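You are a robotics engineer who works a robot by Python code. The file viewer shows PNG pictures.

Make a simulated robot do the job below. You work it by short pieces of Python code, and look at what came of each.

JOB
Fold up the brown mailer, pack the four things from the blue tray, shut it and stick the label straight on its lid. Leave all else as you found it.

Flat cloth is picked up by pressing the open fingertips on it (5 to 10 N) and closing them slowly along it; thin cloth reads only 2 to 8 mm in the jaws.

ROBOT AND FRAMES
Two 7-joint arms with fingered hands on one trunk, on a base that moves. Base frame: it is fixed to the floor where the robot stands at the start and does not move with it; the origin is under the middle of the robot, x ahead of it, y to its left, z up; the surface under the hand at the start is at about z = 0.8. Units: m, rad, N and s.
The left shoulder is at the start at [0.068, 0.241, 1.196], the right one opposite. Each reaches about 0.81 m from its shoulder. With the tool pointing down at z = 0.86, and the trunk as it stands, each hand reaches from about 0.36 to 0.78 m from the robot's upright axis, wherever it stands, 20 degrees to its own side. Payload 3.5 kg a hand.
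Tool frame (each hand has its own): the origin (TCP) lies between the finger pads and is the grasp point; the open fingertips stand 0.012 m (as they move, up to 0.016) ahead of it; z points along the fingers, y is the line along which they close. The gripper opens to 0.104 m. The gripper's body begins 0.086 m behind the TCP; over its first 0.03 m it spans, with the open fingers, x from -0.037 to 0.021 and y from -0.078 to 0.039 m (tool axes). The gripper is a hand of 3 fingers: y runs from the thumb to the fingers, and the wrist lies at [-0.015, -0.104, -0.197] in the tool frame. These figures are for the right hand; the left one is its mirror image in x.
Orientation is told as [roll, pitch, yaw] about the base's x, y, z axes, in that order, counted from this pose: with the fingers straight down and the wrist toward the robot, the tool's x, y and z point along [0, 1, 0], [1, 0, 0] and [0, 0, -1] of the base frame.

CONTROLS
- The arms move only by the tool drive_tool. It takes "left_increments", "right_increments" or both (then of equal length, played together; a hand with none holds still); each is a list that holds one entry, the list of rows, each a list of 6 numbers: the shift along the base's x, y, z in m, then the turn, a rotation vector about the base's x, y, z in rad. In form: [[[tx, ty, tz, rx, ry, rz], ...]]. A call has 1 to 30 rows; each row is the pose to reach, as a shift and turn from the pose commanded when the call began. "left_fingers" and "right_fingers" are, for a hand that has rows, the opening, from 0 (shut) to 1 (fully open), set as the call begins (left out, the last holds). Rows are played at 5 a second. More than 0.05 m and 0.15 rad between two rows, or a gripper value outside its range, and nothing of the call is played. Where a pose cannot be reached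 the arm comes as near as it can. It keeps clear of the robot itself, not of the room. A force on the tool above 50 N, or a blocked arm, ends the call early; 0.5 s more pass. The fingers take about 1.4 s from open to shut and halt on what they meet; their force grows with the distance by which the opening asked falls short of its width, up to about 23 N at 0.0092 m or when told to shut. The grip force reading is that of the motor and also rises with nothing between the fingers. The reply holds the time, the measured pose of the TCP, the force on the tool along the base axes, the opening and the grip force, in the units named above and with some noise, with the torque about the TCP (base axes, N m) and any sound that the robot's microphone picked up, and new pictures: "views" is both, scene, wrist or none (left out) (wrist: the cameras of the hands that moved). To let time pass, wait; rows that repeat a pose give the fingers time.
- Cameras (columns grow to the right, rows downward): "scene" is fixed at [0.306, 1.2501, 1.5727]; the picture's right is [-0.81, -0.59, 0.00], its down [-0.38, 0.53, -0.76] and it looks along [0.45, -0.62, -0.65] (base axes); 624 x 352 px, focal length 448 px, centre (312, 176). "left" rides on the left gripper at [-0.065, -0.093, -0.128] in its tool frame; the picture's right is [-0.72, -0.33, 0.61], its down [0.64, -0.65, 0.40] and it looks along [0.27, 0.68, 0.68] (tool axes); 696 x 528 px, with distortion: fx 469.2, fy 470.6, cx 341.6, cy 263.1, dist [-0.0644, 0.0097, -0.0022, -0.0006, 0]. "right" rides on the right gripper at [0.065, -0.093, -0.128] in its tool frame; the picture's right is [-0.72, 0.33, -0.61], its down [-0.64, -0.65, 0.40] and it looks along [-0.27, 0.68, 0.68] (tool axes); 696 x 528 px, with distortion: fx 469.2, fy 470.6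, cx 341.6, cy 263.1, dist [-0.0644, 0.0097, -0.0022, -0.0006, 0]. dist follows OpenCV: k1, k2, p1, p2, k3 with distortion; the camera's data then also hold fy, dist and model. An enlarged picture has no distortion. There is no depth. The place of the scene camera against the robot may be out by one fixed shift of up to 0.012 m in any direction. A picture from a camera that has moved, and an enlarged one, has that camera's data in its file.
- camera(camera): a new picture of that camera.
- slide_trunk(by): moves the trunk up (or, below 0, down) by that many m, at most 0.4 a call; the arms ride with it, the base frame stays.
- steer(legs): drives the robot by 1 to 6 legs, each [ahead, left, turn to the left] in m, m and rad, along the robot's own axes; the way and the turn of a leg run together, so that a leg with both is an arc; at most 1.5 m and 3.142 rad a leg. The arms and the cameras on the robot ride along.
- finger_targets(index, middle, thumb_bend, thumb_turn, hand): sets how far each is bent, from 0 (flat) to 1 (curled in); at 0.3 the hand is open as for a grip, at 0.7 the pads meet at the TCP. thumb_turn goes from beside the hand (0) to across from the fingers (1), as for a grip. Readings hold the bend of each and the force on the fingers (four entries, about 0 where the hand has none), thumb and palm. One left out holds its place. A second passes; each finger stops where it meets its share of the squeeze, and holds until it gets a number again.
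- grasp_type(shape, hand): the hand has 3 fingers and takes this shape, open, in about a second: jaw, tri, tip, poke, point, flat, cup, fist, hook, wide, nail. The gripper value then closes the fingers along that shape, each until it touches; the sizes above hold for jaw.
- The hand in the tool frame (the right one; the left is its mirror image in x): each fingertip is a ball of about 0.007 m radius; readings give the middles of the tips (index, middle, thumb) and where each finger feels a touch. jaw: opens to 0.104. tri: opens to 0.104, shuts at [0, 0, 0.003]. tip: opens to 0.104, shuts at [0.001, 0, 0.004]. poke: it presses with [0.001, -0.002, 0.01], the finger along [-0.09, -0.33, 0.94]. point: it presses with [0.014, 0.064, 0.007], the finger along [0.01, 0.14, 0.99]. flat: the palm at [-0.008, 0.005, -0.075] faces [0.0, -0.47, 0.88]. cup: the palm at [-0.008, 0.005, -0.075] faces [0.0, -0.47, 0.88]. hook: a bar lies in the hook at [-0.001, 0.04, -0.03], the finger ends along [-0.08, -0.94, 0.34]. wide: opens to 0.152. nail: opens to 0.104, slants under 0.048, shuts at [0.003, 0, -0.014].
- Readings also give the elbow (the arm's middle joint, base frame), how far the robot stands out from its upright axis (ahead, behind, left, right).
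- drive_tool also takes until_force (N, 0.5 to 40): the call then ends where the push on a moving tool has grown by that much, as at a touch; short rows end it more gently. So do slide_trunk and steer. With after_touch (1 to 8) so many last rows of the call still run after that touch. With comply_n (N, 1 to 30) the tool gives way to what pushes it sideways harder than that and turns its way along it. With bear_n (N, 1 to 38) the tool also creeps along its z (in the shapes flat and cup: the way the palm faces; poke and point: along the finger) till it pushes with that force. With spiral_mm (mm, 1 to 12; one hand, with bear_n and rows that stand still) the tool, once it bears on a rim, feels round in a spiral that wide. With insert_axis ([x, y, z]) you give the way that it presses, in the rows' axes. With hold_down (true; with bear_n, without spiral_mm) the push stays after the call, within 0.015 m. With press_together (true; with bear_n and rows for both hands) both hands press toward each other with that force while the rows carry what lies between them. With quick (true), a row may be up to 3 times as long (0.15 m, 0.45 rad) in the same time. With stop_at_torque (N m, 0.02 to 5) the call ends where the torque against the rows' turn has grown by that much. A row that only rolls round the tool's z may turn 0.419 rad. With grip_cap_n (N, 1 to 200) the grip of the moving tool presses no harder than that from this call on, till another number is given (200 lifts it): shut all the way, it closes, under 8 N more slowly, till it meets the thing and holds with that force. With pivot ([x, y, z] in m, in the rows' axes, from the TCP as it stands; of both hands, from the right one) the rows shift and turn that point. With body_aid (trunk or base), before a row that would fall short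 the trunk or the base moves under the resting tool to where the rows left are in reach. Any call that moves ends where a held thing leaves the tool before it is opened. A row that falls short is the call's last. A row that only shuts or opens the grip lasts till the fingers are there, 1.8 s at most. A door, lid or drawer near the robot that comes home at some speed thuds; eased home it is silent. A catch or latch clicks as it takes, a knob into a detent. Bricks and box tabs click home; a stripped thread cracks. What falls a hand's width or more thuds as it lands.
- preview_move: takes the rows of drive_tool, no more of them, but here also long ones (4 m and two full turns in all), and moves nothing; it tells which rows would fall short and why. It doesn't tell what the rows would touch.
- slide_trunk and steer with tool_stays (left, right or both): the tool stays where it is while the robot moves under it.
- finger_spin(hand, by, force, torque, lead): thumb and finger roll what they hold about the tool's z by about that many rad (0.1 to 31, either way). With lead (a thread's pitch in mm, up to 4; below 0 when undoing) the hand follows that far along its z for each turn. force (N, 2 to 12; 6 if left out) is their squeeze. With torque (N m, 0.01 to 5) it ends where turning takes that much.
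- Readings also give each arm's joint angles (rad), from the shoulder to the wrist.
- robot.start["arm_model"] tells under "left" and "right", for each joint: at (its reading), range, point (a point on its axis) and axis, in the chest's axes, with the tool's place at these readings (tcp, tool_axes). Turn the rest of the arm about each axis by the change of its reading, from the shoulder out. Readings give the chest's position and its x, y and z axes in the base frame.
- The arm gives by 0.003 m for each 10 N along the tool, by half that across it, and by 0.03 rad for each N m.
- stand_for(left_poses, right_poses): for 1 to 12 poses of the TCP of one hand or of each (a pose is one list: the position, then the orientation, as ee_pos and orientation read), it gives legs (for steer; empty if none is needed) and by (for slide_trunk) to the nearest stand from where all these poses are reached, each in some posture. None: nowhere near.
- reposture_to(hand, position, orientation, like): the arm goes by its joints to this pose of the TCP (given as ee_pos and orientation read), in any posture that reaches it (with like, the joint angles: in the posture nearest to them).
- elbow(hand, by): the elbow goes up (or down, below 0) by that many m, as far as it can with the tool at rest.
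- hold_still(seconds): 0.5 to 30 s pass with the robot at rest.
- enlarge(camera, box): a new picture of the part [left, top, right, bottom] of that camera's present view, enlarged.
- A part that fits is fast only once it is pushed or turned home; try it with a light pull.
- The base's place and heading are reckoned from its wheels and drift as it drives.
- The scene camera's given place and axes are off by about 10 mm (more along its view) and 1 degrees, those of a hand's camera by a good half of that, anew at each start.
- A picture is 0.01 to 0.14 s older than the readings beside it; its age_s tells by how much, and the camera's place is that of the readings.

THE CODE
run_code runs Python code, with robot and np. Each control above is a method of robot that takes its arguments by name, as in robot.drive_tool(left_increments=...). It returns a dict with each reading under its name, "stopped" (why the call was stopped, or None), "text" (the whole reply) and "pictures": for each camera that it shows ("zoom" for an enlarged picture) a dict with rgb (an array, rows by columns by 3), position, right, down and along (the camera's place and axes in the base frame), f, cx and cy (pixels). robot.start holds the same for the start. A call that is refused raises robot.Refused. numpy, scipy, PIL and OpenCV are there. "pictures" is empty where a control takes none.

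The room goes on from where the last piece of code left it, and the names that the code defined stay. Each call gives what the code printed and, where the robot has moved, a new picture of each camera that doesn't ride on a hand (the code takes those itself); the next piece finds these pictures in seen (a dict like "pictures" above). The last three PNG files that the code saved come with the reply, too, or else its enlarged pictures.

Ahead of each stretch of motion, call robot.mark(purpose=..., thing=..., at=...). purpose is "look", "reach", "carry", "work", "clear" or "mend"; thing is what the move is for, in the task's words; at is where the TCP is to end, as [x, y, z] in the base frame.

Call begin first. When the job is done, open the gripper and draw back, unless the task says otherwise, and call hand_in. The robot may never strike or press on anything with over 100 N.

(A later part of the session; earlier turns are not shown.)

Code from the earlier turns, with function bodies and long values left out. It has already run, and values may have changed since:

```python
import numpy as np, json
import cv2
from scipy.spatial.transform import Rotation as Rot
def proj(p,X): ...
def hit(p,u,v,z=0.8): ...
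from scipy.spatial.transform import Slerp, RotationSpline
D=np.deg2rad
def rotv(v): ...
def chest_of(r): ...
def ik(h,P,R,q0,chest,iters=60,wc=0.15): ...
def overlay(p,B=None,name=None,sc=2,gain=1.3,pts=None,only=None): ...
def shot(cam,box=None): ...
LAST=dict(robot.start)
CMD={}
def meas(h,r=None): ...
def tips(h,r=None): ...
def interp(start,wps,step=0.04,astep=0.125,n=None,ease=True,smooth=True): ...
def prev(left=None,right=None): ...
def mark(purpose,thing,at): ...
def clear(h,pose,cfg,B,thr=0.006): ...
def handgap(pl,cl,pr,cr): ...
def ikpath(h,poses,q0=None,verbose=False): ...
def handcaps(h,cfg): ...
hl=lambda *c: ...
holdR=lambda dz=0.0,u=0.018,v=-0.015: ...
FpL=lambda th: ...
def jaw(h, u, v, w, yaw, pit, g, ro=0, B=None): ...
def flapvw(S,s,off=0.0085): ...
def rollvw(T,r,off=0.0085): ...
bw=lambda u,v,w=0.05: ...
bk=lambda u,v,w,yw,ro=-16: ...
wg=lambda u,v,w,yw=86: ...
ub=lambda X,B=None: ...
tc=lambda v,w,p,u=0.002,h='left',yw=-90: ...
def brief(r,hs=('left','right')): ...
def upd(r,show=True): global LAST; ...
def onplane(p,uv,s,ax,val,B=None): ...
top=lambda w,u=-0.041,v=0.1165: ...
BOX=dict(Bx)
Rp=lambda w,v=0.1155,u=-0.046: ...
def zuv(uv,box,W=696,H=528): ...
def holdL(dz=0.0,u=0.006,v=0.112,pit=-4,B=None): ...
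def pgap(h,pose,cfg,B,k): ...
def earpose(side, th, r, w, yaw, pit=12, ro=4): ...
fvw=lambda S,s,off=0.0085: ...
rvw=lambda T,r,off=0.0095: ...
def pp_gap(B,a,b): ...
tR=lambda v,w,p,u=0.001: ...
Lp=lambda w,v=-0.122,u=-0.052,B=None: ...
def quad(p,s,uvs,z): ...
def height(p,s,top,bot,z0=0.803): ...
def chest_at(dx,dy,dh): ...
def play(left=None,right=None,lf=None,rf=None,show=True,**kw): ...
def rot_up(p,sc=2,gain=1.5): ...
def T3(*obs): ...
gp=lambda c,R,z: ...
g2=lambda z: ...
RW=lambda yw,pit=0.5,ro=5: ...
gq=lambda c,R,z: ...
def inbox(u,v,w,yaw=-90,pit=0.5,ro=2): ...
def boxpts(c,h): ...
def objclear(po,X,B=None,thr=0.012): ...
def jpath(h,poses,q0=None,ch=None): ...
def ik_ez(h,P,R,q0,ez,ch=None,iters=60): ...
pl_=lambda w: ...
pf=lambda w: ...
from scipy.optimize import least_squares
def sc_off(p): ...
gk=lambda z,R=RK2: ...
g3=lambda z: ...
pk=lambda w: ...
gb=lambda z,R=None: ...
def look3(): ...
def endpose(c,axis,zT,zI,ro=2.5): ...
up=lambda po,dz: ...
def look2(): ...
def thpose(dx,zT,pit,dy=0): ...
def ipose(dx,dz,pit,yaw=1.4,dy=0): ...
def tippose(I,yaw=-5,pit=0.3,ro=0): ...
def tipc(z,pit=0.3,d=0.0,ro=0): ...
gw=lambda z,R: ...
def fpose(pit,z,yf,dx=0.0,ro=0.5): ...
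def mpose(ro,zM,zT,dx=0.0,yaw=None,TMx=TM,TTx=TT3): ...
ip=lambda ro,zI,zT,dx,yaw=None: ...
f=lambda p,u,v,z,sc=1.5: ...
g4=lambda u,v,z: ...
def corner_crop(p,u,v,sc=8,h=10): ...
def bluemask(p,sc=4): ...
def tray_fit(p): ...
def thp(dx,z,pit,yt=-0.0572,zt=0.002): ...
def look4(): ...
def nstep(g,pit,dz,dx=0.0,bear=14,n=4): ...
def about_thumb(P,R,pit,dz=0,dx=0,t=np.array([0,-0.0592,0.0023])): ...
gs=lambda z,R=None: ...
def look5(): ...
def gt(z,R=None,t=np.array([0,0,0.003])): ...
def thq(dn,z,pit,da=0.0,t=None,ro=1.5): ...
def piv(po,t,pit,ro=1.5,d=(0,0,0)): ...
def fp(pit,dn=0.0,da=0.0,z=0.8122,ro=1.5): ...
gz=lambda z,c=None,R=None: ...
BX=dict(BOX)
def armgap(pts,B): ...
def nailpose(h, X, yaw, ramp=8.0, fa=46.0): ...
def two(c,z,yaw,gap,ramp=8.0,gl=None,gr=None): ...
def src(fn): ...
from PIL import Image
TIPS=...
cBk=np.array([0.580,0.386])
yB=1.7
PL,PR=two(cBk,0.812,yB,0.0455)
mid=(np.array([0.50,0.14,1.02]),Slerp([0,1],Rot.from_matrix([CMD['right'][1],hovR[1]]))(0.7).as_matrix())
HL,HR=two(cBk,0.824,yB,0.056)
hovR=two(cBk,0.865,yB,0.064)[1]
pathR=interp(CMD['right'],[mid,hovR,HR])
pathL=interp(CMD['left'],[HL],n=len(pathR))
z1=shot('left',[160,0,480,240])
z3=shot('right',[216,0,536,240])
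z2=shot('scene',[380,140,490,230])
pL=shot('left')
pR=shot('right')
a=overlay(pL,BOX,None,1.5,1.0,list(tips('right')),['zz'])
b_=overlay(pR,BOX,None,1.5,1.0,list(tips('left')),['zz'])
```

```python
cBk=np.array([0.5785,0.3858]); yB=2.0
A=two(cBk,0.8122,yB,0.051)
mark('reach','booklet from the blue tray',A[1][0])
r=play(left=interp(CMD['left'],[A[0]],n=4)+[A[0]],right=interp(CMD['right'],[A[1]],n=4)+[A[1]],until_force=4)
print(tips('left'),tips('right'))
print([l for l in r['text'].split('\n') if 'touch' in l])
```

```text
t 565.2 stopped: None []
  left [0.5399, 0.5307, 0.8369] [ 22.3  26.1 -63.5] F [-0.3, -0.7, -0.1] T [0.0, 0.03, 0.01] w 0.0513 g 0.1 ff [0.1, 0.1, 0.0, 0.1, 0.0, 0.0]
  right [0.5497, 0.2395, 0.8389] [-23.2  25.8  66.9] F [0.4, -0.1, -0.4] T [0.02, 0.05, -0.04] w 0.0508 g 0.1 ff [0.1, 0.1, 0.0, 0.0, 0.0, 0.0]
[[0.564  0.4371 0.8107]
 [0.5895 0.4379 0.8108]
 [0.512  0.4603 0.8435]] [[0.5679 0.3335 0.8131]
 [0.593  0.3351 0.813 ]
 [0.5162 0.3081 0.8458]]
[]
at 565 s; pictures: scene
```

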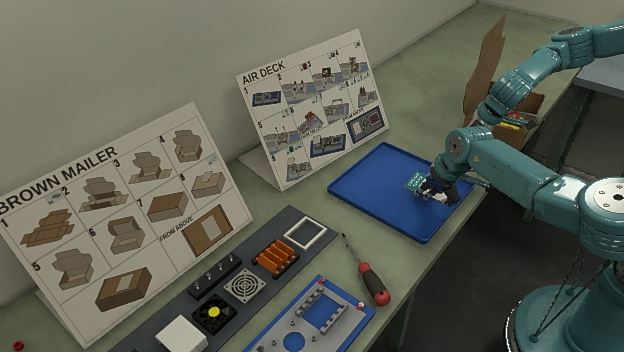

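```python
TT=[]
for i in range(4):
    r=robot.camera(camera='scene')
    if 'left_ee_pos' in r: TT.append(np.r_[tips('left',r)[:2].mean(0),tips('right',r)[:2].mean(0)])
print(np.array(TT) if TT else r['text'])
z2=shot('scene',[400,160,460,210]); z1=shot('left',[120,0,400,210]); z3=shot('right',[300,0,580,210])
Image.fromarray(z1['rgb']).save('/tmp/a.png');Image.fromarray(z3['rgb']).save('/tmp/b.png');Image.fromarray(z2['rgb']).save('/tmp/c.png')
```

```text
taken
at 565 s; pictures: a.png, b.png, c.png
```

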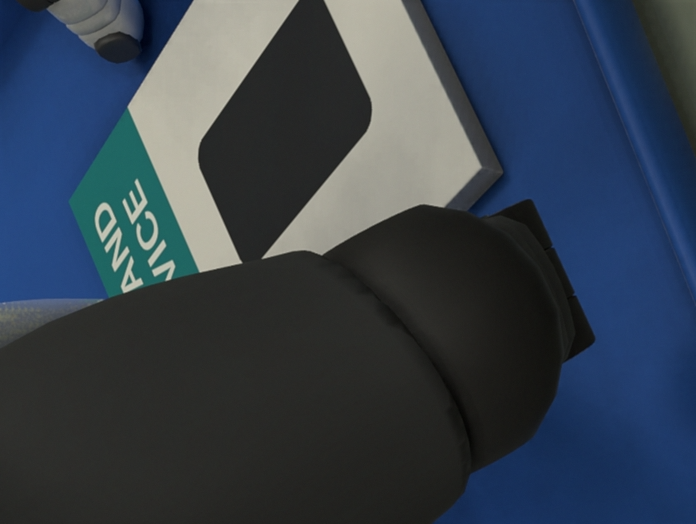

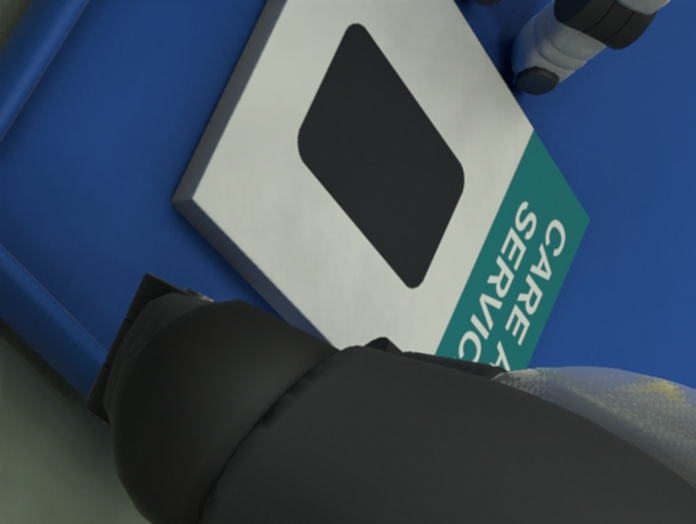

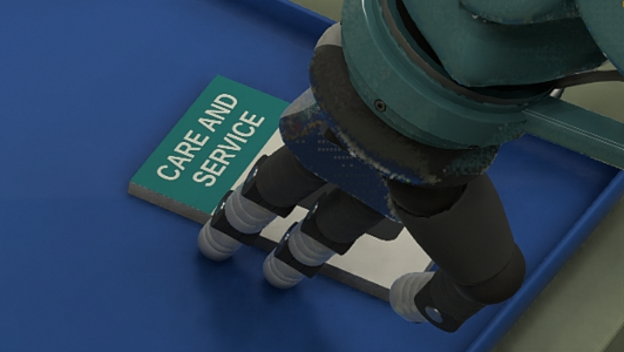

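```python
def two2(c,zl,zr,yaw,gap,ramp=8.0):
    return two(c,zl,yaw,gap,ramp)[0],two(c,zr,yaw,gap,ramp)[1]
A=two2(cBk,0.8112,0.8105,yB,0.047)
mark('reach','booklet from the blue tray',A[1][0])
r=play(left=interp(CMD['left'],[A[0]],n=2)+[A[0]],right=interp(CMD['right'],[A[1]],n=2)+[A[1]])
print(tips('left'),tips('right'))
print([l for l in r['text'].split('\n') if 'touch' in l])
```

```text
t 566.3 stopped: None []
  left [0.5402, 0.5268, 0.8373] [ 22.2  26.2 -63.4] F [-0.6, 0.4, -0.1] T [-0.01, 0.02, 0.01] w 0.0509 g 0.2 ff [0.0, 0.2, 0.0, 0.0, 0.1, 0.0]
  right [0.5508, 0.2431, 0.8365] [-23.2  25.8  66.9] F [0.9, 0.7, -0.3] T [-0.01, -0.01, 0.01] w 0.0508 g 0.3 ff [0.0, 0.2, 0.0, 0.0, 0.1, 0.0]
[[0.5646 0.4333 0.8109]
 [0.5901 0.4342 0.811 ]
 [0.5138 0.4562 0.846 ]] [[0.569  0.3371 0.8107]
 [0.5941 0.3387 0.8106]
 [0.5205 0.3118 0.8448]]
[]
at 566 s; pictures: scene
```

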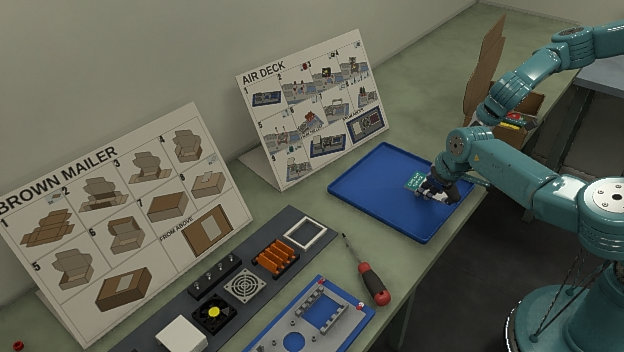

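```python
zl,zr=0.8104,0.8099
A=two2(cBk,zl,zr,yB,0.0415)
mark('reach','booklet from the blue tray',A[1][0])
r=play(left=interp(CMD['left'],[A[0]],n=3)+[A[0]]*2,right=interp(CMD['right'],[A[1]],n=3)+[A[1]]*2)
print(tips('left'),tips('right'))
print([l for l in r['text'].split('\n') if 'touch' in l or 'bend' in l])
z2=shot('scene',[400,160,460,210]); z1=shot('left',[120,0,400,210]); z3=shot('right',[300,0,580,210])
Image.fromarray(z1['rgb']).save('/tmp/a.png');Image.fromarray(z3['rgb']).save('/tmp/b.png');Image.fromarray(z2['rgb']).save('/tmp/c.png')
```

```text
t 567.8 stopped: None [('left_mean force', [-1.0, 3.82, 2.39]), ('right_mean force', [-0.44, -3.46, 1.68])]
  extra: ['left_touch: [[-0.0169, 0.1029, -0.0287], [0.0069, 0.1127, -0.0179], -]', 'right_touch: [[0.0152, 0.0984, -0.0221], [-0.0085, 0.1109, -0.0156], -]']
  left [0.54, 0.5252, 0.8363] [ 22.2  26.  -63. ] F [-1.3, 5.6, 2.2] T [-0.03, -0.05, 0.13] w 0.0506 g 2.9 ff [2.9, 3.7, 0.0, 0.1, 0.0, 0.0]
  right [0.5504, 0.2477, 0.8369] [-23.3  25.7  66.7] F [0.2, -3.4, 1.6] T [0.07, -0.05, -0.2] w 0.0505 g 3.7 ff [0.7, 6.5, 0.0, 0.0, 0.0, 0.1]
[[0.5653 0.4289 0.8113]
 [0.589  0.4317 0.8105]
 [0.5138 0.4548 0.8443]] [[0.5692 0.3407 0.811 ]
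 [0.5942 0.3413 0.8098]
 [0.5203 0.3165 0.8452]]
['left_bend: [0.0, 0.0, 0.99, 0.04]', 'left_touch: [[-0.0169, 0.1029, -0.0287], [0.0069, 0.1127, -0.0179], -]', 'right_bend: [0.01, 0.0, 0.97, 0.05]', 'right_touch: [[0.0152, 0.0984, -0.0221], [-0.0085, 0.1109, -0.0156], -]']
at 568 s; pictures: scene, a.png, b.png, c.png
```

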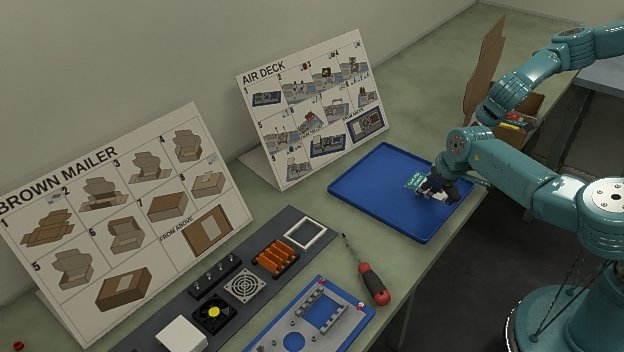

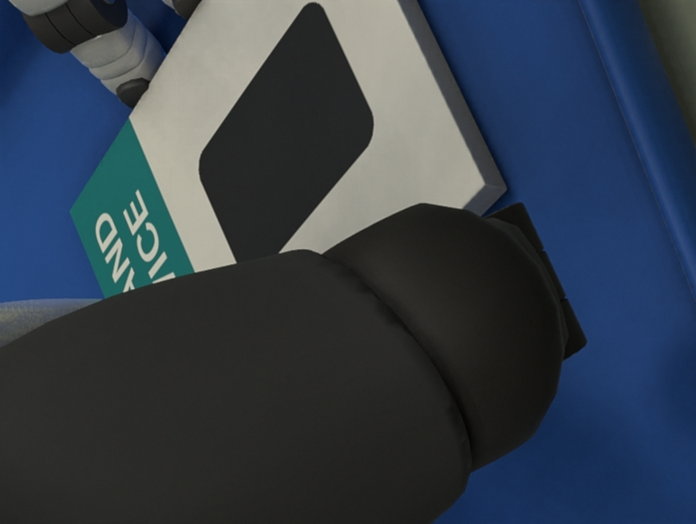

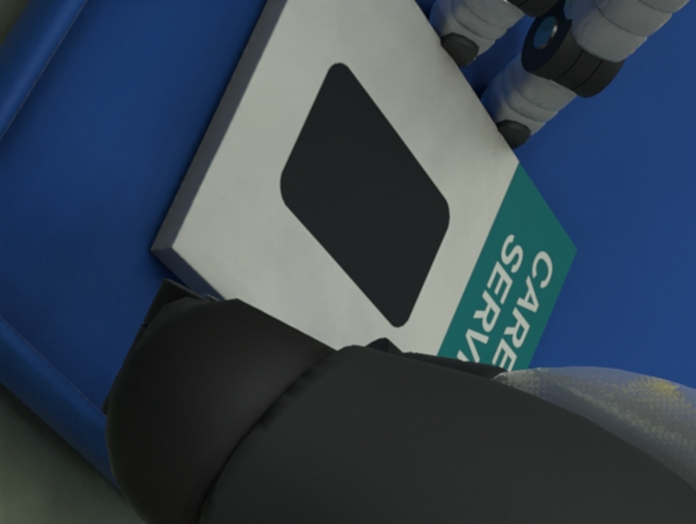

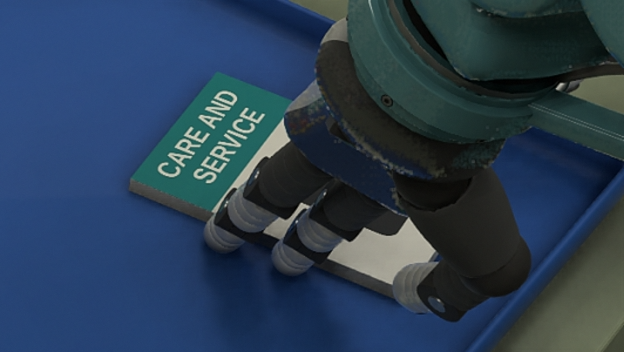

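```python
print(LAST['left_fingertips'],LAST['right_fingertips'])
gp=0.0403
W=[two2(cBk,zl+dz,zr+dz,yB,g_) for dz,g_ in ((0.0005,0.0408),(0.0015,gp),(0.0035,gp),(0.006,gp),(0.009,gp),(0.009,gp),(0.009,gp))]
mark('carry','booklet into the mailer',W[-1][1][0])
r=play(left=[w[0] for w in W],right=[w[1] for w in W])
print(tips('left'),tips('right'))
print([l for l in r['text'].split('\n') if 'touch' in l or 'bend' in l])
z2=shot('scene',[400,160,460,210]); z1=shot('left',[120,0,400,210]); z3=shot('right',[300,0,580,210])
Image.fromarray(z1['rgb']).save('/tmp/a.png');Image.fromarray(z3['rgb']).save('/tmp/b.png');Image.fromarray(z2['rgb']).save('/tmp/c.png')
```

```text
[[-0.0119, 0.0984, -0.0267], [0.0099, 0.1062, -0.0209], [-0.0401, 0.0422, -0.0482]] [[0.0111, 0.0949, -0.0233], [-0.0111, 0.1048, -0.0174], [0.0386, 0.0426, -0.049]]
t 569.7 stopped: None [('left_mean force', [0.51, 4.55, -0.32]), ('right_mean force', [-0.74, -4.24, 0.13])]
  extra: ['left_touch: [[-0.0202, 0.1048, -0.0263], [0.0027, 0.113, -0.018], -]', 'right_touch: [[0.0106, 0.0996, -0.0261], [-0.0117, 0.1131, -0.02], -]']
  left [0.5397, 0.5229, 0.8454] [ 22.2  26.4 -62.8] F [0.5, 4.7, -0.2] T [0.2, -0.02, 0.14] w 0.0484 g 2.8 ff [2.1, 3.0, 0.0, 0.1, 0.1, 0.0]
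  right [0.5504, 0.2464, 0.845] [-23.1  26.4  67. ] F [0.3, -5.6, -0.6] T [-0.15, -0.03, -0.18] w 0.0521 g 2.1 ff [3.0, 2.2, 0.1, 0.0, 0.1, 0.0]
[[0.559  0.4269 0.8177]
 [0.5867 0.4316 0.8162]
 [0.5146 0.4527 0.8542]] [[0.5736 0.3371 0.8181]
 [0.5969 0.3412 0.8188]
 [0.5201 0.3151 0.8528]]
['left_bend: [0.0, 0.0, 0.98, 0.05]', 'left_touch: [[-0.0202, 0.1048, -0.0263], [0.0027, 0.113, -0.018], -]', 'right_bend: [0.01, 0.0, 0.98, 0.05]', 'right_touch: [[0.0106, 0.0996, -0.0261], [-0.0117, 0.1131, -0.02], -]']
at 570 s; pictures: scene, a.png, b.png, c.png
```

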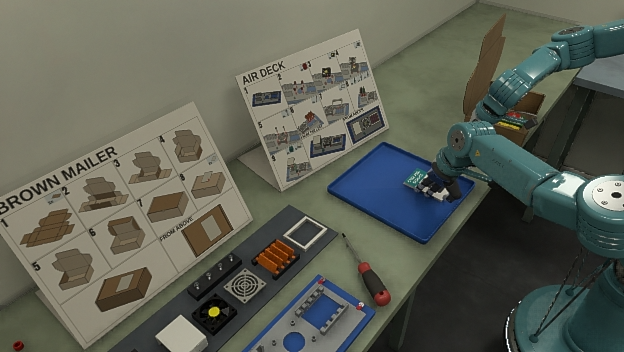

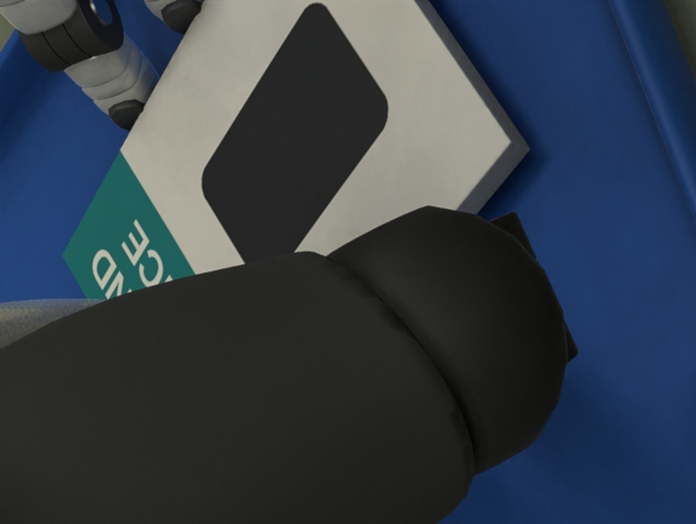

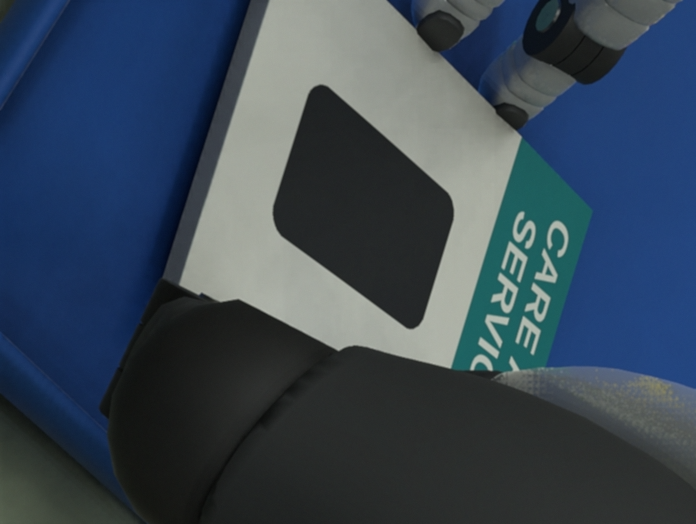

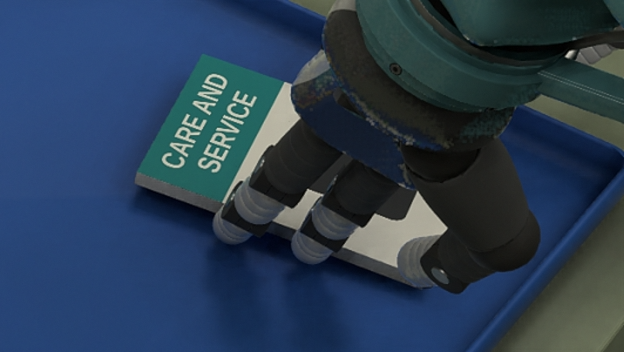

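```python
def touches(h):
    P,R=meas(h); t=LAST.get(h+'_touch'); 
    if t is None: return None
    return [ (np.array(a)@R.T+P).round(4) if isinstance(a,(list,tuple)) else None for a in t]
print(LAST.get('left_touch'),LAST.get('right_touch'))
print(touches('left'),touches('right'))
print(LAST['left_fingertips'],LAST['right_fingertips'])
q=sc_off(z2)
def rectfit(obs,x0):
    L,Wd=0.0525,0.037
    C={'NL':(-L,Wd),'NR':(-L,-Wd),'FL':(L,Wd),'FR':(L,-Wd)}
    def P(x,k): return x[:3]+Rot.from_euler('xyz',x[3:6]).as_matrix()@[*C[k],0]
    def fn(x):
        o=[]
        for p,k,uv,dx in obs:
            a,z=proj(p,P(x,k)+dx); o+=list((a-uv)*z/p['f']*1000)
        return o
    so=least_squares(fn,x0,x_scale=[.001]*3+[.02]*3); print(so.x[:3].round(4),np.degrees(so.x[3:]).round(1),np.round(so.fun,1)); return so.x
dL=np.array([0.0027,0,0]); dR=-dL
x=rectfit([(z1,'NL',(512,146),dL),(z1,'FR',(62,258),dL),(z3,'NR',(181,285),dR),(z3,'FL',(593,212),dR)],[0.58,0.385,0.815,0,0,0.15])
```

```text
[[-0.0202, 0.1048, -0.0263], [0.0027, 0.113, -0.018], None] [[0.0106, 0.0996, -0.0261], [-0.0117, 0.1131, -0.02], None]
[array([0.5606, 0.4197, 0.8139]), array([0.5858, 0.4239, 0.8111]), None] [array([0.5702, 0.3445, 0.8185]), array([0.5966, 0.348 , 0.8153]), None]
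[[-0.0183, 0.0967, -0.0258], [0.0074, 0.105, -0.018], [-0.0389, 0.0418, -0.0488]] [[0.0062, 0.0949, -0.0212], [-0.0146, 0.1061, -0.0192], [0.0386, 0.0426, -0.049]]
[0.5779 0.3854 0.8156] [-1.3 -2.4  9.1] [-0.1  0.8  0.3 -1.1  0.3  0.9 -0.  -0.9]
at 570 s; pictures: none, as the robot has not moved
```

```python
from scipy.interpolate import PchipInterpolator
K=np.array([[cBk[0],cBk[1],0.8194,yB],[0.574,0.378,0.862,2.0],[0.560,0.30,0.903,1.0],[0.546,0.18,0.912,0.0],[0.542,0.06,0.910,-1.0],[0.542,0.008,0.902,-1.5]])
def carry(K,step=0.022,v0=0.25):
    s=np.r_[0,np.cumsum(np.linalg.norm(np.diff(K[:,:3],axis=0),axis=1))]; F=PchipInterpolator(s,K)
    N=int(np.ceil(s[-1]/step))+3; v=np.ones(N); v[:3]=[v0,0.5,0.8]; v[-3:]=[0.8,0.5,v0]; t=np.cumsum(v)/v.sum()*s[-1]
    return [two2(k[:2],k[2],k[2]-0.0005,k[3],gp) for k in F(np.clip(t,0,s[-1]))]
W=carry(K); print(len(W))
for dx,dy in ((0,0),(-0.007,0),(0.007,0)):
    Bq=dict(BX,x=BX['x']+dx,y=BX['y']+0.005)
    print(dx,[(i,c_) for i,w in enumerate(W) for c_ in [clear('left',w[0],'spat',Bq,0.012)+clear('right',w[1],'spat',Bq,0.012)] if c_ and i>2])
print(ikpath('left',[w[0] for w in W]),ikpath('right',[w[1] for w in W]))
for h,i in (('left',0),('right',1)):
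    q_=np.array(LAST[h+'_joint angles']); g_=9
    for w in W:
        q_,e,m,pts=ik(h,w[i][0],w[i][1],q_,chest_of(LAST),iters=15); g_=min(g_,armgap(pts,BX))
    print(h,'armgap',g_,pts[3].round(2))
# camera clearance from the lid
for h,i,sx in (('left',0,-1),('right',1,1)):
    print(h,'cam',(W[-1][i][0]+W[-1][i][1]@np.array([sx*0.065,-0.093,-0.128])).round(3))
prev(left=[w[0] for w in W],right=[w[1] for w in W])
```

```text
23
0 []
-0.007 []
0.007 []
('err 0.0000 margin 0.38 elbow z 1.102', array([ 1.59, -0.02, -1.64,  1.54,  1.11, -1.37,  0.08])) ('err 0.0000 margin 0.22 elbow z 1.083', array([ 1.55,  1.31, -1.63,  2.29,  1.06, -1.24, -0.08]))
left armgap 0.12185579794335553 [0.38 0.4  1.16]
right armgap 0.10203677313043967 [ 0.31 -0.35  1.18]
left cam [0.395 0.14  1.053]
right cam [ 0.388 -0.117  1.051]
every row is in reach
left fingertips at the last pose, as now bent (base frame): [[0.532, 0.046, 0.904], [0.554, 0.049, 0.901], [0.481, 0.077, 0.936]]
right fingertips at the last pose, as now bent (base frame): [[0.531, -0.031, 0.903], [0.555, -0.027, 0.904], [0.479, -0.056, 0.936]]
at 571 s; pictures: scene
```

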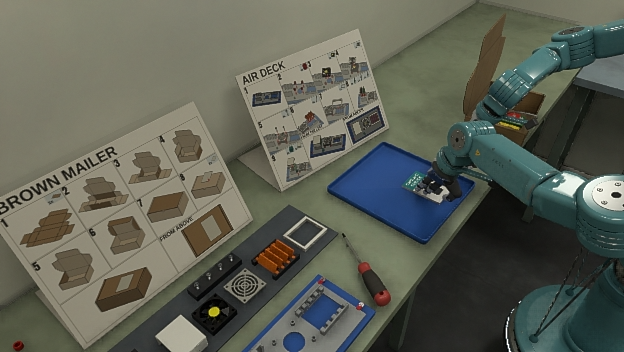

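```python
K=np.array([[cBk[0],cBk[1],0.8194,yB],[0.570,0.378,0.858,1.5],[0.553,0.345,0.893,0.5]])
W=carry(K,step=0.018); print(len(W))
mark('carry','booklet into the mailer',W[-1][1][0])
r=play(left=[w[0] for w in W],right=[w[1] for w in W])
print(tips('left'),tips('right')); print(touches('left'),touches('right'))
z1=shot('left',[120,0,400,210]); z3=shot('right',[300,0,580,210])
Image.fromarray(z1['rgb']).save('/tmp/a.png');Image.fromarray(z3['rgb']).save('/tmp/b.png')
```

```text
9
t 573.0 stopped: None []
  left [0.5187, 0.4787, 0.9184] [ 22.2  25.9 -64.9] F [-0.5, 0.4, 0.4] T [0.01, 0.03, 0.01] w 0.0511 g 0.1 ff [0.0, 0.0, 0.0, 0.0, 0.0, 0.0]
  right [0.521, 0.2104, 0.9181] [-22.9  25.9  66.2] F [-0.6, -0.2, -0.5] T [-0.02, -0.04, 0.01] w 0.0507 g 0.1 ff [0.0, 0.0, 0.1, 0.0, 0.1, 0.0]
[[0.5405 0.3845 0.8937]
 [0.5646 0.3844 0.8915]
 [0.4896 0.41   0.9271]] [[0.5403 0.3045 0.8915]
 [0.5659 0.3055 0.8918]
 [0.4908 0.2782 0.9278]]
None None
at 573 s; pictures: scene, a.png, b.png
```

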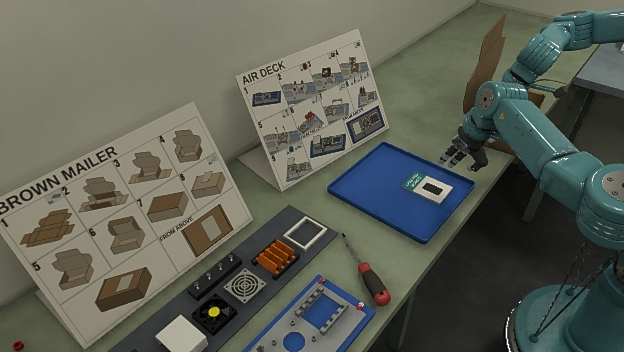

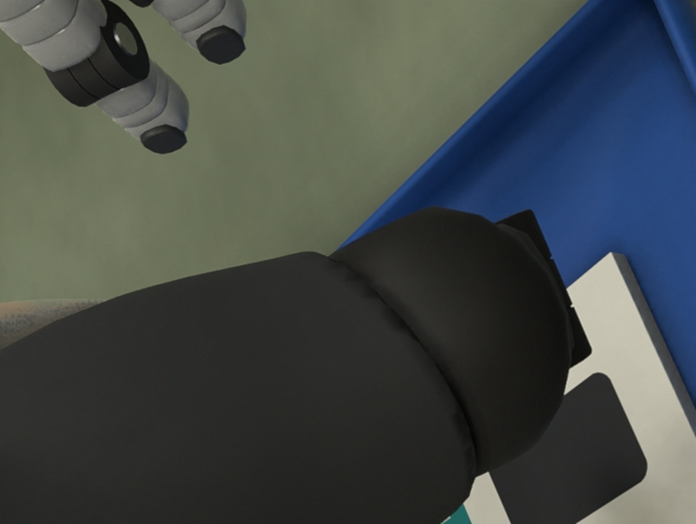

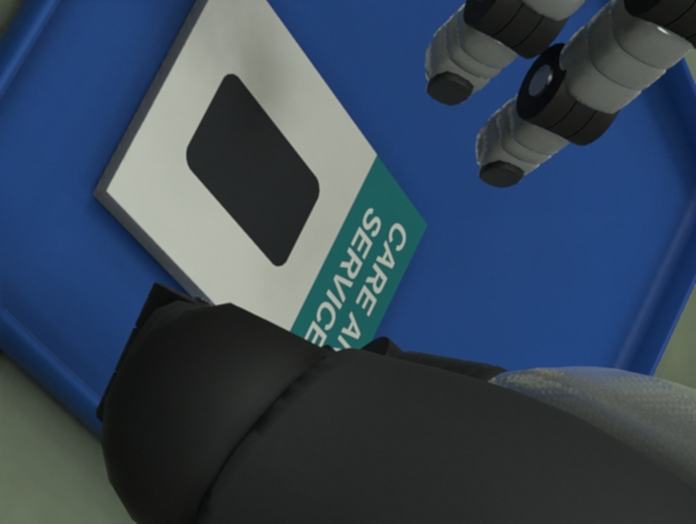

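```python
zt=0.8090
print('R: NR',hit(z3,107,193,zt),'FL',hit(z3,427,227,zt),'| L NR',hit(z1,612,252,zt))
a=hit(z3,107,193,zt); b_=hit(z3,427,227,zt); print((a+b_)/2, np.degrees(np.arctan2(b_[1]-a[1],b_[0]-a[0])-np.arctan2(0.074,0.105)))
za=shot('right',[455,0,555,85]); zb=shot('left',[140,0,240,75]); z2=shot('scene',[390,125,500,215])
Image.fromarray(za['rgb']).save('/tmp/a.png');Image.fromarray(zb['rgb']).save('/tmp/b.png');Image.fromarray(z2['rgb']).save('/tmp/c.png')
print(LAST['left_fingertips'],LAST['right_fingertips'])
```

```text
R: NR [0.5244 0.3564 0.809 ] FL [0.6323 0.4284 0.809 ] | L NR [0.5298 0.358  0.809 ]
[0.5784 0.3924 0.809 ] -1.4560664303902702
[[-0.0115, 0.0958, -0.0253], [0.0096, 0.1061, -0.0194], [-0.0402, 0.0411, -0.0484]] [[0.012, 0.0961, -0.0236], [-0.0112, 0.1061, -0.0194], [0.0388, 0.0406, -0.0495]]
at 573 s; pictures: a.png, b.png, c.png
```

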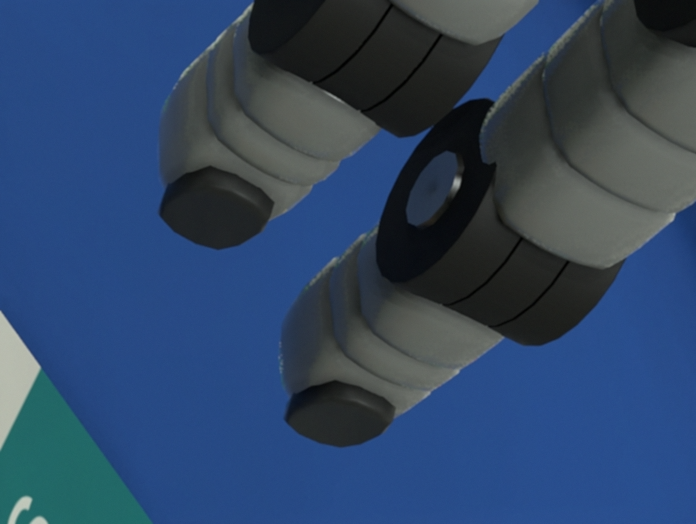

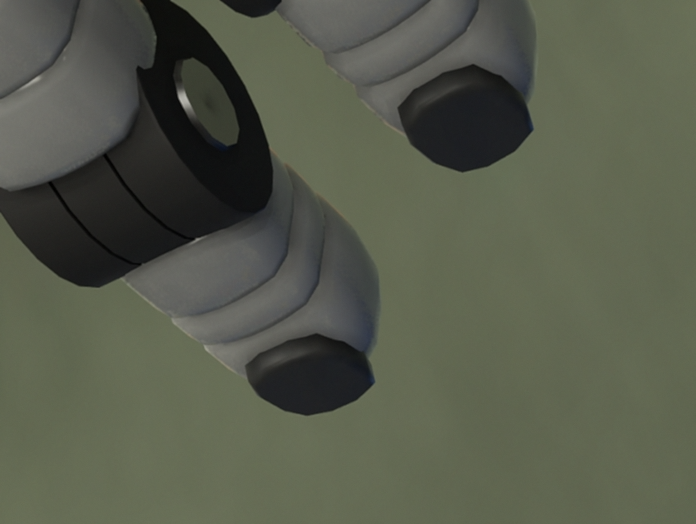

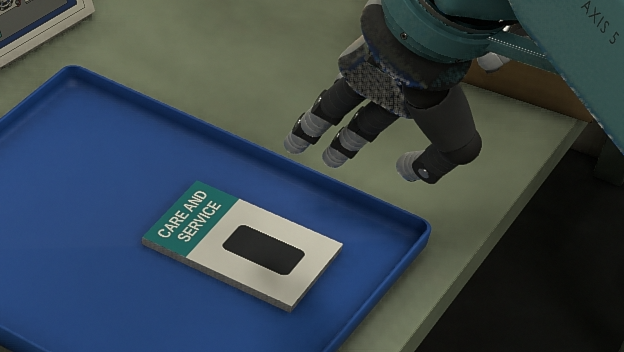

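```python
def crop(p,x0,y0,x1,y1,s=5,g=3.0):
    a=np.clip(p['rgb'][y0:y1,x0:x1].astype(float)*g,0,255).astype(np.uint8); return cv2.resize(a,None,fx=s,fy=s,interpolation=cv2.INTER_CUBIC)
Image.fromarray(np.vstack([np.hstack([crop(za,147,155,287,265),crop(za,270,360,410,470)]),np.hstack([crop(zb,395,60,535,170+0),crop(zb,240,320,380,430)])])).save('/tmp/a.png')
pR=shot('right'); pL=shot('left')
overlay(pR,BOX,'/tmp/b.png',1.5,1.3,None,['zz']); overlay(pL,BOX,'/tmp/c.png',1.5,1.3,None,['zz']);
```

```text
at 573 s; pictures: a.png, b.png, c.png
```

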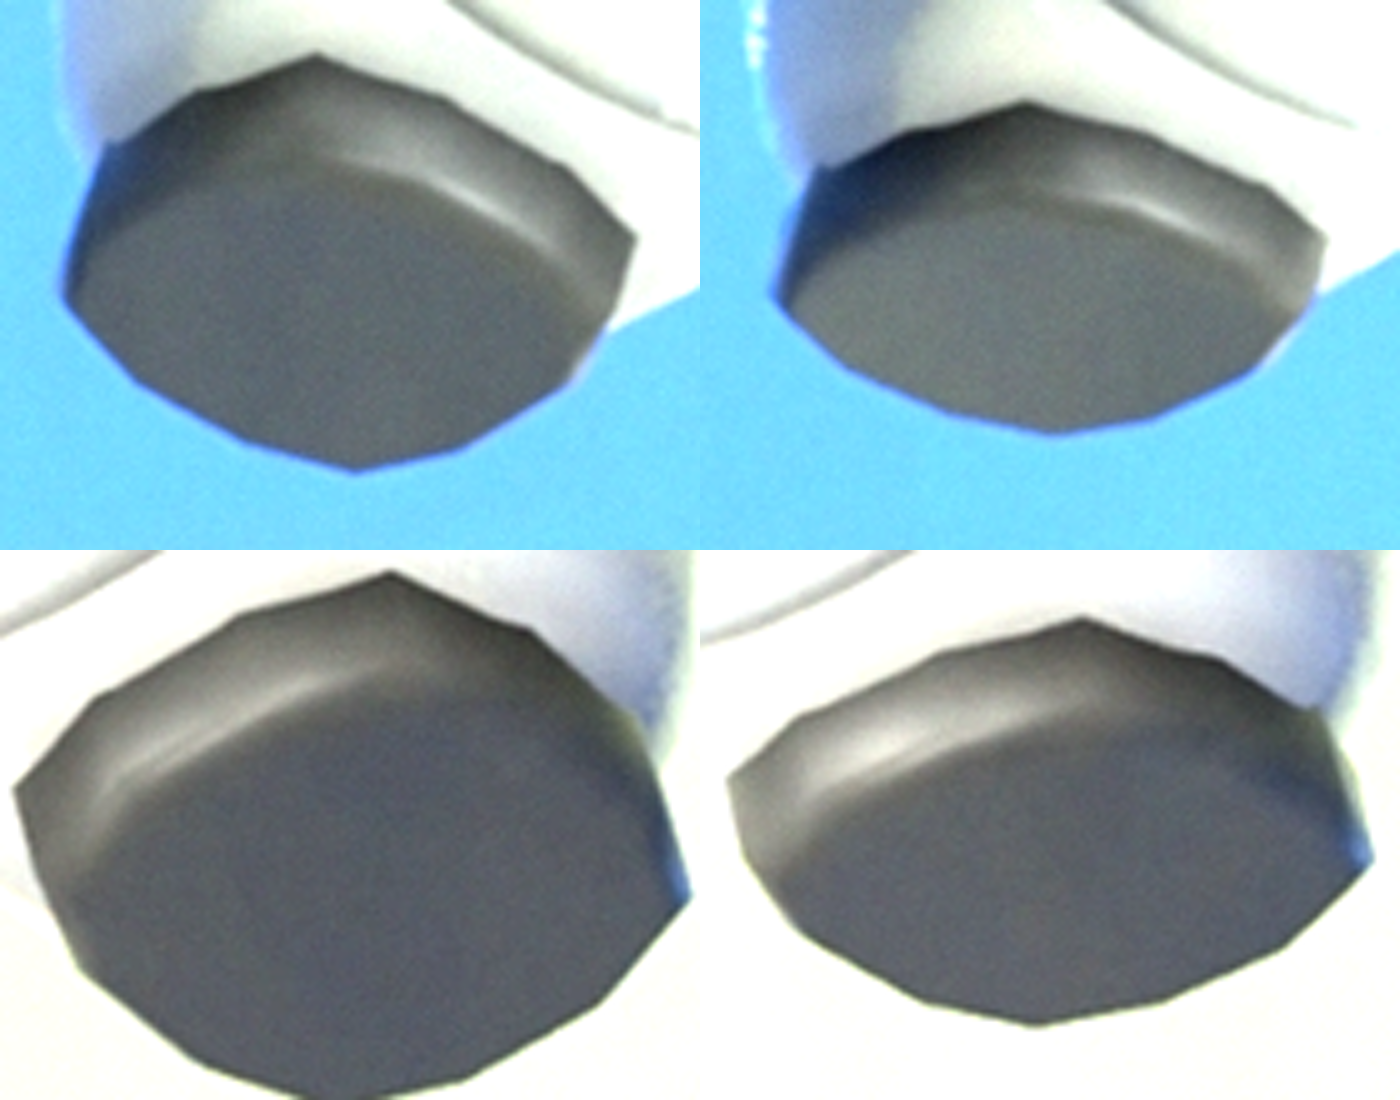

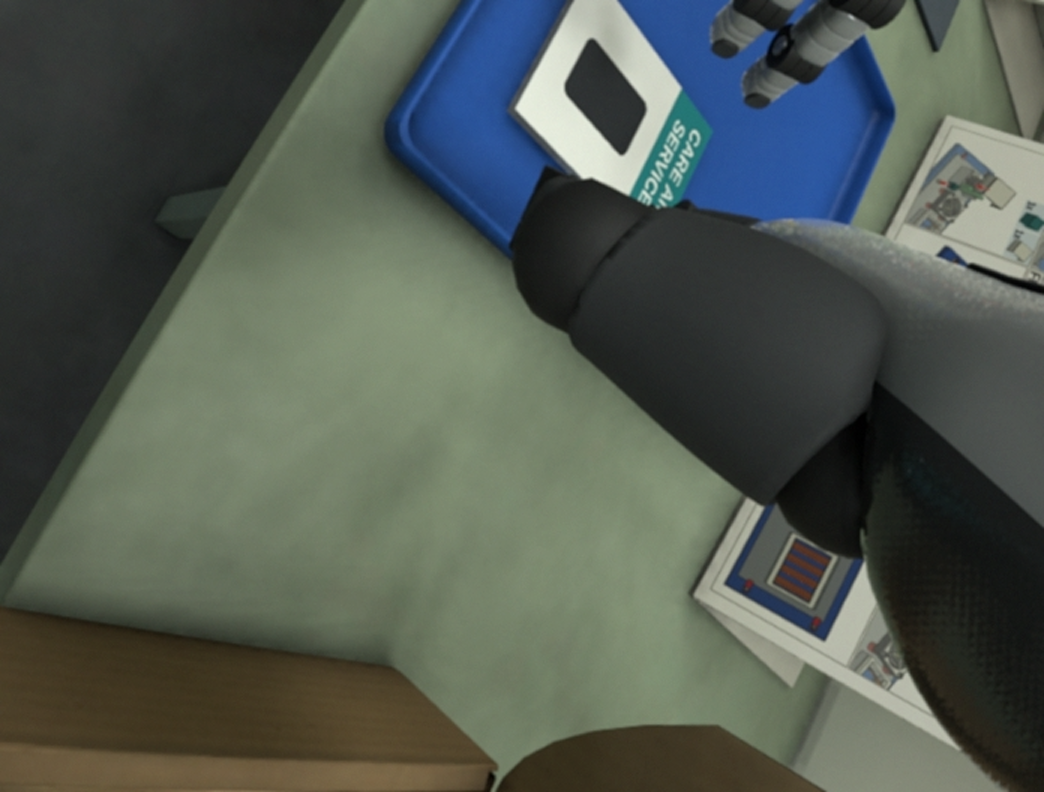

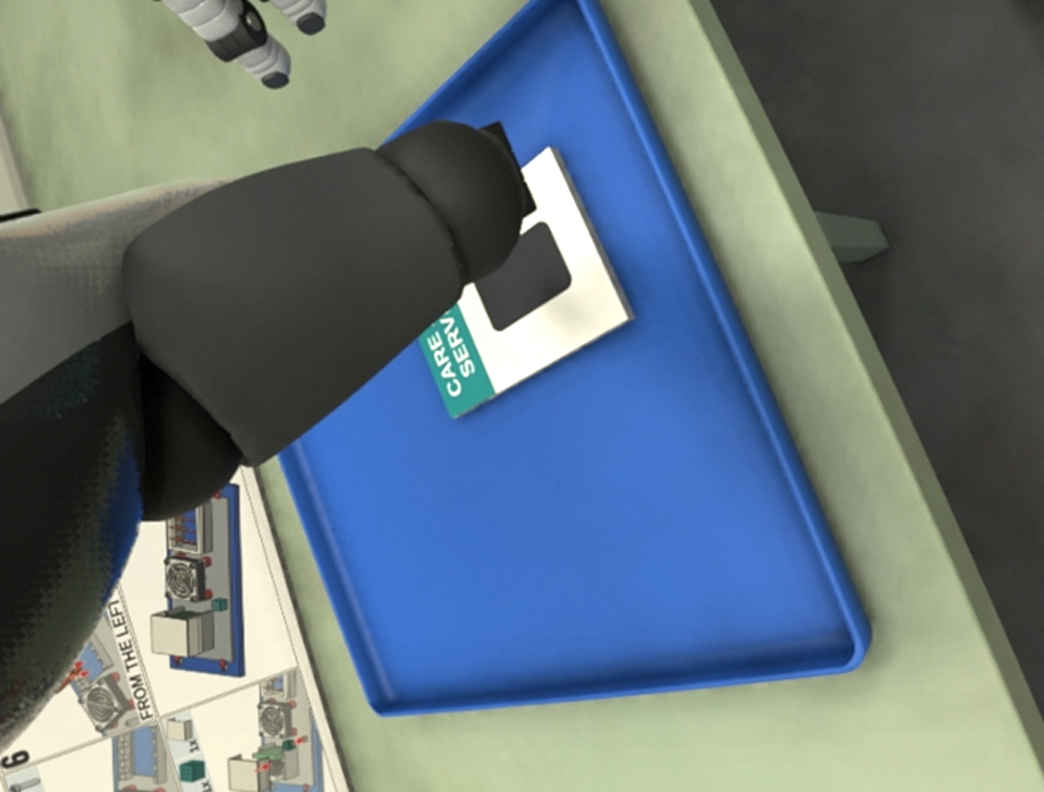

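```python
def nailfit(p,h,i,org,off,pts):
    P,R=meas(h); T=np.array(LAST[h+'_fingertips'][i])
    uv=(np.array(pts,float)-off+0.5)/5-0.5+org   # left,right,bottom,top of the face
    def model(x):
        fa,ro,sp=D(x[0]),D(x[1]),D(x[2]); a,b,dn,df=x[3:7]*1e-3
        Fd=np.array([0,np.sin(fa),np.cos(fa)]); N=np.array([0,np.cos(fa),-np.sin(fa)]); X=np.array([1.,0,0])
        Q=rotv(Fd*ro)@rotv(N*sp); Fd,N,X=Q@Fd,Q@N,Q@X
        c=T+N*dn+Fd*df
        return np.array([proj(p,P+R@v)[0] for v in (c-a*X,c+a*X,c+b*Fd,c-b*Fd)]),R@N
    def fn(x):
        m,_=model(x); m=m-m.mean(0)+uv.mean(0)
        if m[0,0]>m[1,0]: m[[0,1]]=m[[1,0]]
        return np.r_[(m-uv).ravel(),x[1]/3,x[2]/3,(x[5]-8.5),x[6]]
    so=least_squares(fn,np.array([40,0,0,5,5,8.5,0.])); N=model(so.x)[1]
    print(h,i,so.x.round(1),'N world',N.round(2),'ramp',np.degrees(np.arcsin(N[2])).round(1),'res',np.abs(so.fun[:8]).max().round(1),'shift px',(uv.mean(0)-model(so.x)[0].mean(0)).round(0))
nailfit(za,'left',0,(147,155),(0,0),[(63,296),(612,325),(357,473),(296,150)])
nailfit(za,'left',1,(270,360),(700,0),[(772,294),(1315,305),(1055,436),(1010,180)])
nailfit(zb,'right',0,(395,60),(0,550),[(55,905),(692,900),(330,1103),(412,680)])
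nailfit(zb,'right',1,(240,320),(700,550),[(750,865),(1374,863),(1037,1027),(1100,715)])
print('rim top',[f(pL,u,v,0.8155) for u,v in ((640,130),(705,270),(770,425),(852,620))])
print('rim top R',[f(pR,u,v,0.8155) for u,v in ((462,12),(415,100))])
print('bench edge',[f(pL,u,v,0.80) for u,v in ((692,5),(810,250),(1000,660))],[f(pR,u,v,0.80) for u,v in ((360,5),(180,310),(10,600))])
print('booklet',[f(pL,u,v,0.809) for u,v in ((551,147),(629,317),(454,418))],[f(pR,u,v,0.809) for u,v in ((513,110),(713,131))])
```

```text
left 0 [135.   11.8  12.9   4.9   3.1   8.4   0.1] N world [-0.57  0.15  0.81] ramp 54.0 res 1.3 shift px [-115.  117.]
left 1 [132.1  10.4  14.7   5.4   2.5   8.4   0.1] N world [-0.54  0.11  0.83] ramp 56.5 res 1.7 shift px [-91. 105.]
right 0 [ 10.6  16.3 -29.8   4.5  22.6   8.4  -0. ] N world [ 0.56  0.81 -0.17] ramp -9.7 res 1.7 shift px [ 4. -2.]
right 1 [132.3 -12.3 -15.4   5.    2.6   8.4   0.1] N world [-0.57 -0.12  0.81] ramp 54.3 res 1.5 shift px [ 87. 195.]
rim top [array([0.4929, 0.3783, 0.8155]), array([0.4949, 0.4314, 0.8155]), array([0.4986, 0.4864, 0.8155]), array([0.5023, 0.5538, 0.8155])]
rim top R [array([0.4828, 0.3659, 0.8155]), array([0.483 , 0.3274, 0.8155])]
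bench edge [array([0.4623, 0.3477, 0.8   ]), array([0.4664, 0.4408, 0.8   ]), array([0.4707, 0.5817, 0.8   ])] [array([0.455 , 0.3485, 0.8   ]), array([0.4522, 0.225 , 0.8   ]), array([0.4476, 0.1218, 0.8   ])]
booklet [array([0.5293, 0.3582, 0.809 ]), array([0.5311, 0.4306, 0.809 ]), array([0.6338, 0.4289, 0.809 ])] [array([0.5233, 0.3557, 0.809 ]), array([0.632 , 0.4292, 0.809 ])]
at 573 s; pictures: none, as the robot has not moved
```

```python
OB=[(za,'left',0,(147,155),(0,0),[(63,296),(612,325),(357,473),(296,150)]),(za,'left',1,(270,360),(700,0),[(772,294),(1315,305),(1055,436),(1010,180)]),(zb,'right',0,(395,60),(0,550),[(55,905),(692,900),(330,1103),(412,680)]),(zb,'right',1,(240,320),(700,550),[(750,865),(1374,863),(1037,1027),(1100,715)])]
def model(o,fa,a,b,ro,sp):
    p,h,i=o[:3]; P,R=meas(h); T=np.array(TIPS[h][i]); fa=D(fa); s=1 if h=='right' else -1
    Fd=np.array([0,np.sin(fa),np.cos(fa)]); N=np.array([0,np.cos(fa),-np.sin(fa)]); X=np.array([1.,0,0])
    Q=rotv(Fd*D(ro)*s)@rotv(N*D(sp)*s); Fd,N,X=Q@Fd,Q@N,Q@X; c=T+N*0.0085
    m=np.array([proj(p,P+R@v)[0] for v in (c-a*1e-3*X,c+a*1e-3*X,c+b*1e-3*Fd,c-b*1e-3*Fd)])
    if m[0,0]>m[1,0]: m[[0,1]]=m[[1,0]]
    return m,R@N
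for bfix in (4,4.5,5,5.5,6,7):
    def fn(x):
        o=[]
        for ob in OB:
            uv=(np.array(ob[5],float)-ob[4]+0.5)/5-0.5+ob[3]; m,_=model(ob,x[ob[2]],x[2],bfix,x[3],x[4])
            o+=list(((m[1]-m[0])-(uv[1]-uv[0])))+list((m[2]-m[3])-(uv[2]-uv[3]))
        return np.r_[o,x[3]/20,x[4]/20]
    so=least_squares(fn,[40,40,5,0,0]); print(bfix,so.x.round(1),'cost',round(so.cost,1),'ramps',[round(float(np.degrees(np.arcsin(model(ob,so.x[ob[2]],so.x[2],bfix,so.x[3],so.x[4])[1][2]))),1) for ob in OB],model(OB[0],so.x[0],so.x[2],bfix,so.x[3],so.x[4])[1].round(2))
```

```text
4 [ 32.5  33.3   4.7  -7.1 -46.6] cost 64.9 ramps [2.1, 2.9, 2.0, 2.7] [ 0.12 -0.99  0.04]
4.5 [ 30.7  31.    4.6  -3.  -44.9] cost 65.1 ramps [1.8, 2.1, 1.6, 1.9] [ 0.19 -0.98  0.03]
5 [ 28.9  29.    4.6  -0.1 -43.6] cost 67.8 ramps [1.2, 1.2, 1.1, 1.1] [ 0.25 -0.97  0.02]
5.5 [ 27.4  27.4   4.6   2.2 -42.5] cost 73.0 ramps [0.5, 0.5, 0.4, 0.4] [ 0.29 -0.96  0.01]
6 [ 26.   26.    4.6   4.  -41.5] cost 80.6 ramps [-0.2, -0.2, -0.3, -0.3] [ 0.33 -0.94 -0.  ]
7 [ 23.7  23.8   4.6   6.6 -40. ] cost 102.5 ramps [-1.4, -1.4, -1.5, -1.4] [ 0.38 -0.92 -0.02]
at 573 s; pictures: none, as the robot has not moved
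```

```python
cBk=np.array([0.5796,0.393]); yB=-1.2; RP=12.0
A1=two2(cBk+[-0.006,-0.008],0.852,0.852,yB,0.055,RP); A2=two2(cBk,0.819,0.819,yB,0.054,RP); A3=two2(cBk,0.8108,0.8104,yB,0.0485,RP)
pl=interp(CMD['left'],[A1[0],A2[0]],step=0.025); pr_=interp(CMD['right'],[A1[1],A2[1]],n=len(pl))
mid_=two2(cBk,0.813,0.8126,yB,0.052,RP)
pl+= [mid_[0],A3[0]]; pr_+=[mid_[1],A3[1]]
print(len(pl),[clear('right',p,'spat',BX,0.012) for p in pr_[:4]])
mark('mend','booklet from the blue tray',A3[1][0])
r=play(left=pl,right=pr_)
print(tips('left'),tips('right'))
z2=shot('scene',[400,160,460,210]); z1=shot('left',[120,0,400,210]); z3=shot('right',[300,0,580,210])
Image.fromarray(z1['rgb']).save('/tmp/a.png');Image.fromarray(z3['rgb']).save('/tmp/b.png');Image.fromarray(z2['rgb']).save('/tmp/c.png')
```

```text
8 [[], [], [], []]
t 575.0 stopped: None []
  left [0.5483, 0.5373, 0.8305] [ 20.3  22.3 -67.3] F [0.4, 0.4, 0.0] T [-0.04, -0.01, 0.0] w 0.0512 g 0.0 ff [0.0, 0.1, 0.1, 0.1, 0.1, 0.0]
  right [0.5434, 0.2481, 0.8299] [-21.3  22.1  64.9] F [-0.3, 0.1, 1.0] T [0.05, -0.04, 0.02] w 0.0506 g 0.0 ff [0.1, 0.1, 0.1, 0.1, 0.0, 0.1]
[[0.5674 0.4411 0.8124]
 [0.5931 0.441  0.8097]
 [0.5173 0.4702 0.844 ]] [[0.5662 0.3431 0.81  ]
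 [0.5918 0.3432 0.8105]
 [0.5172 0.317  0.8417]]
at 575 s; pictures: scene, a.png, b.png, c.png
```

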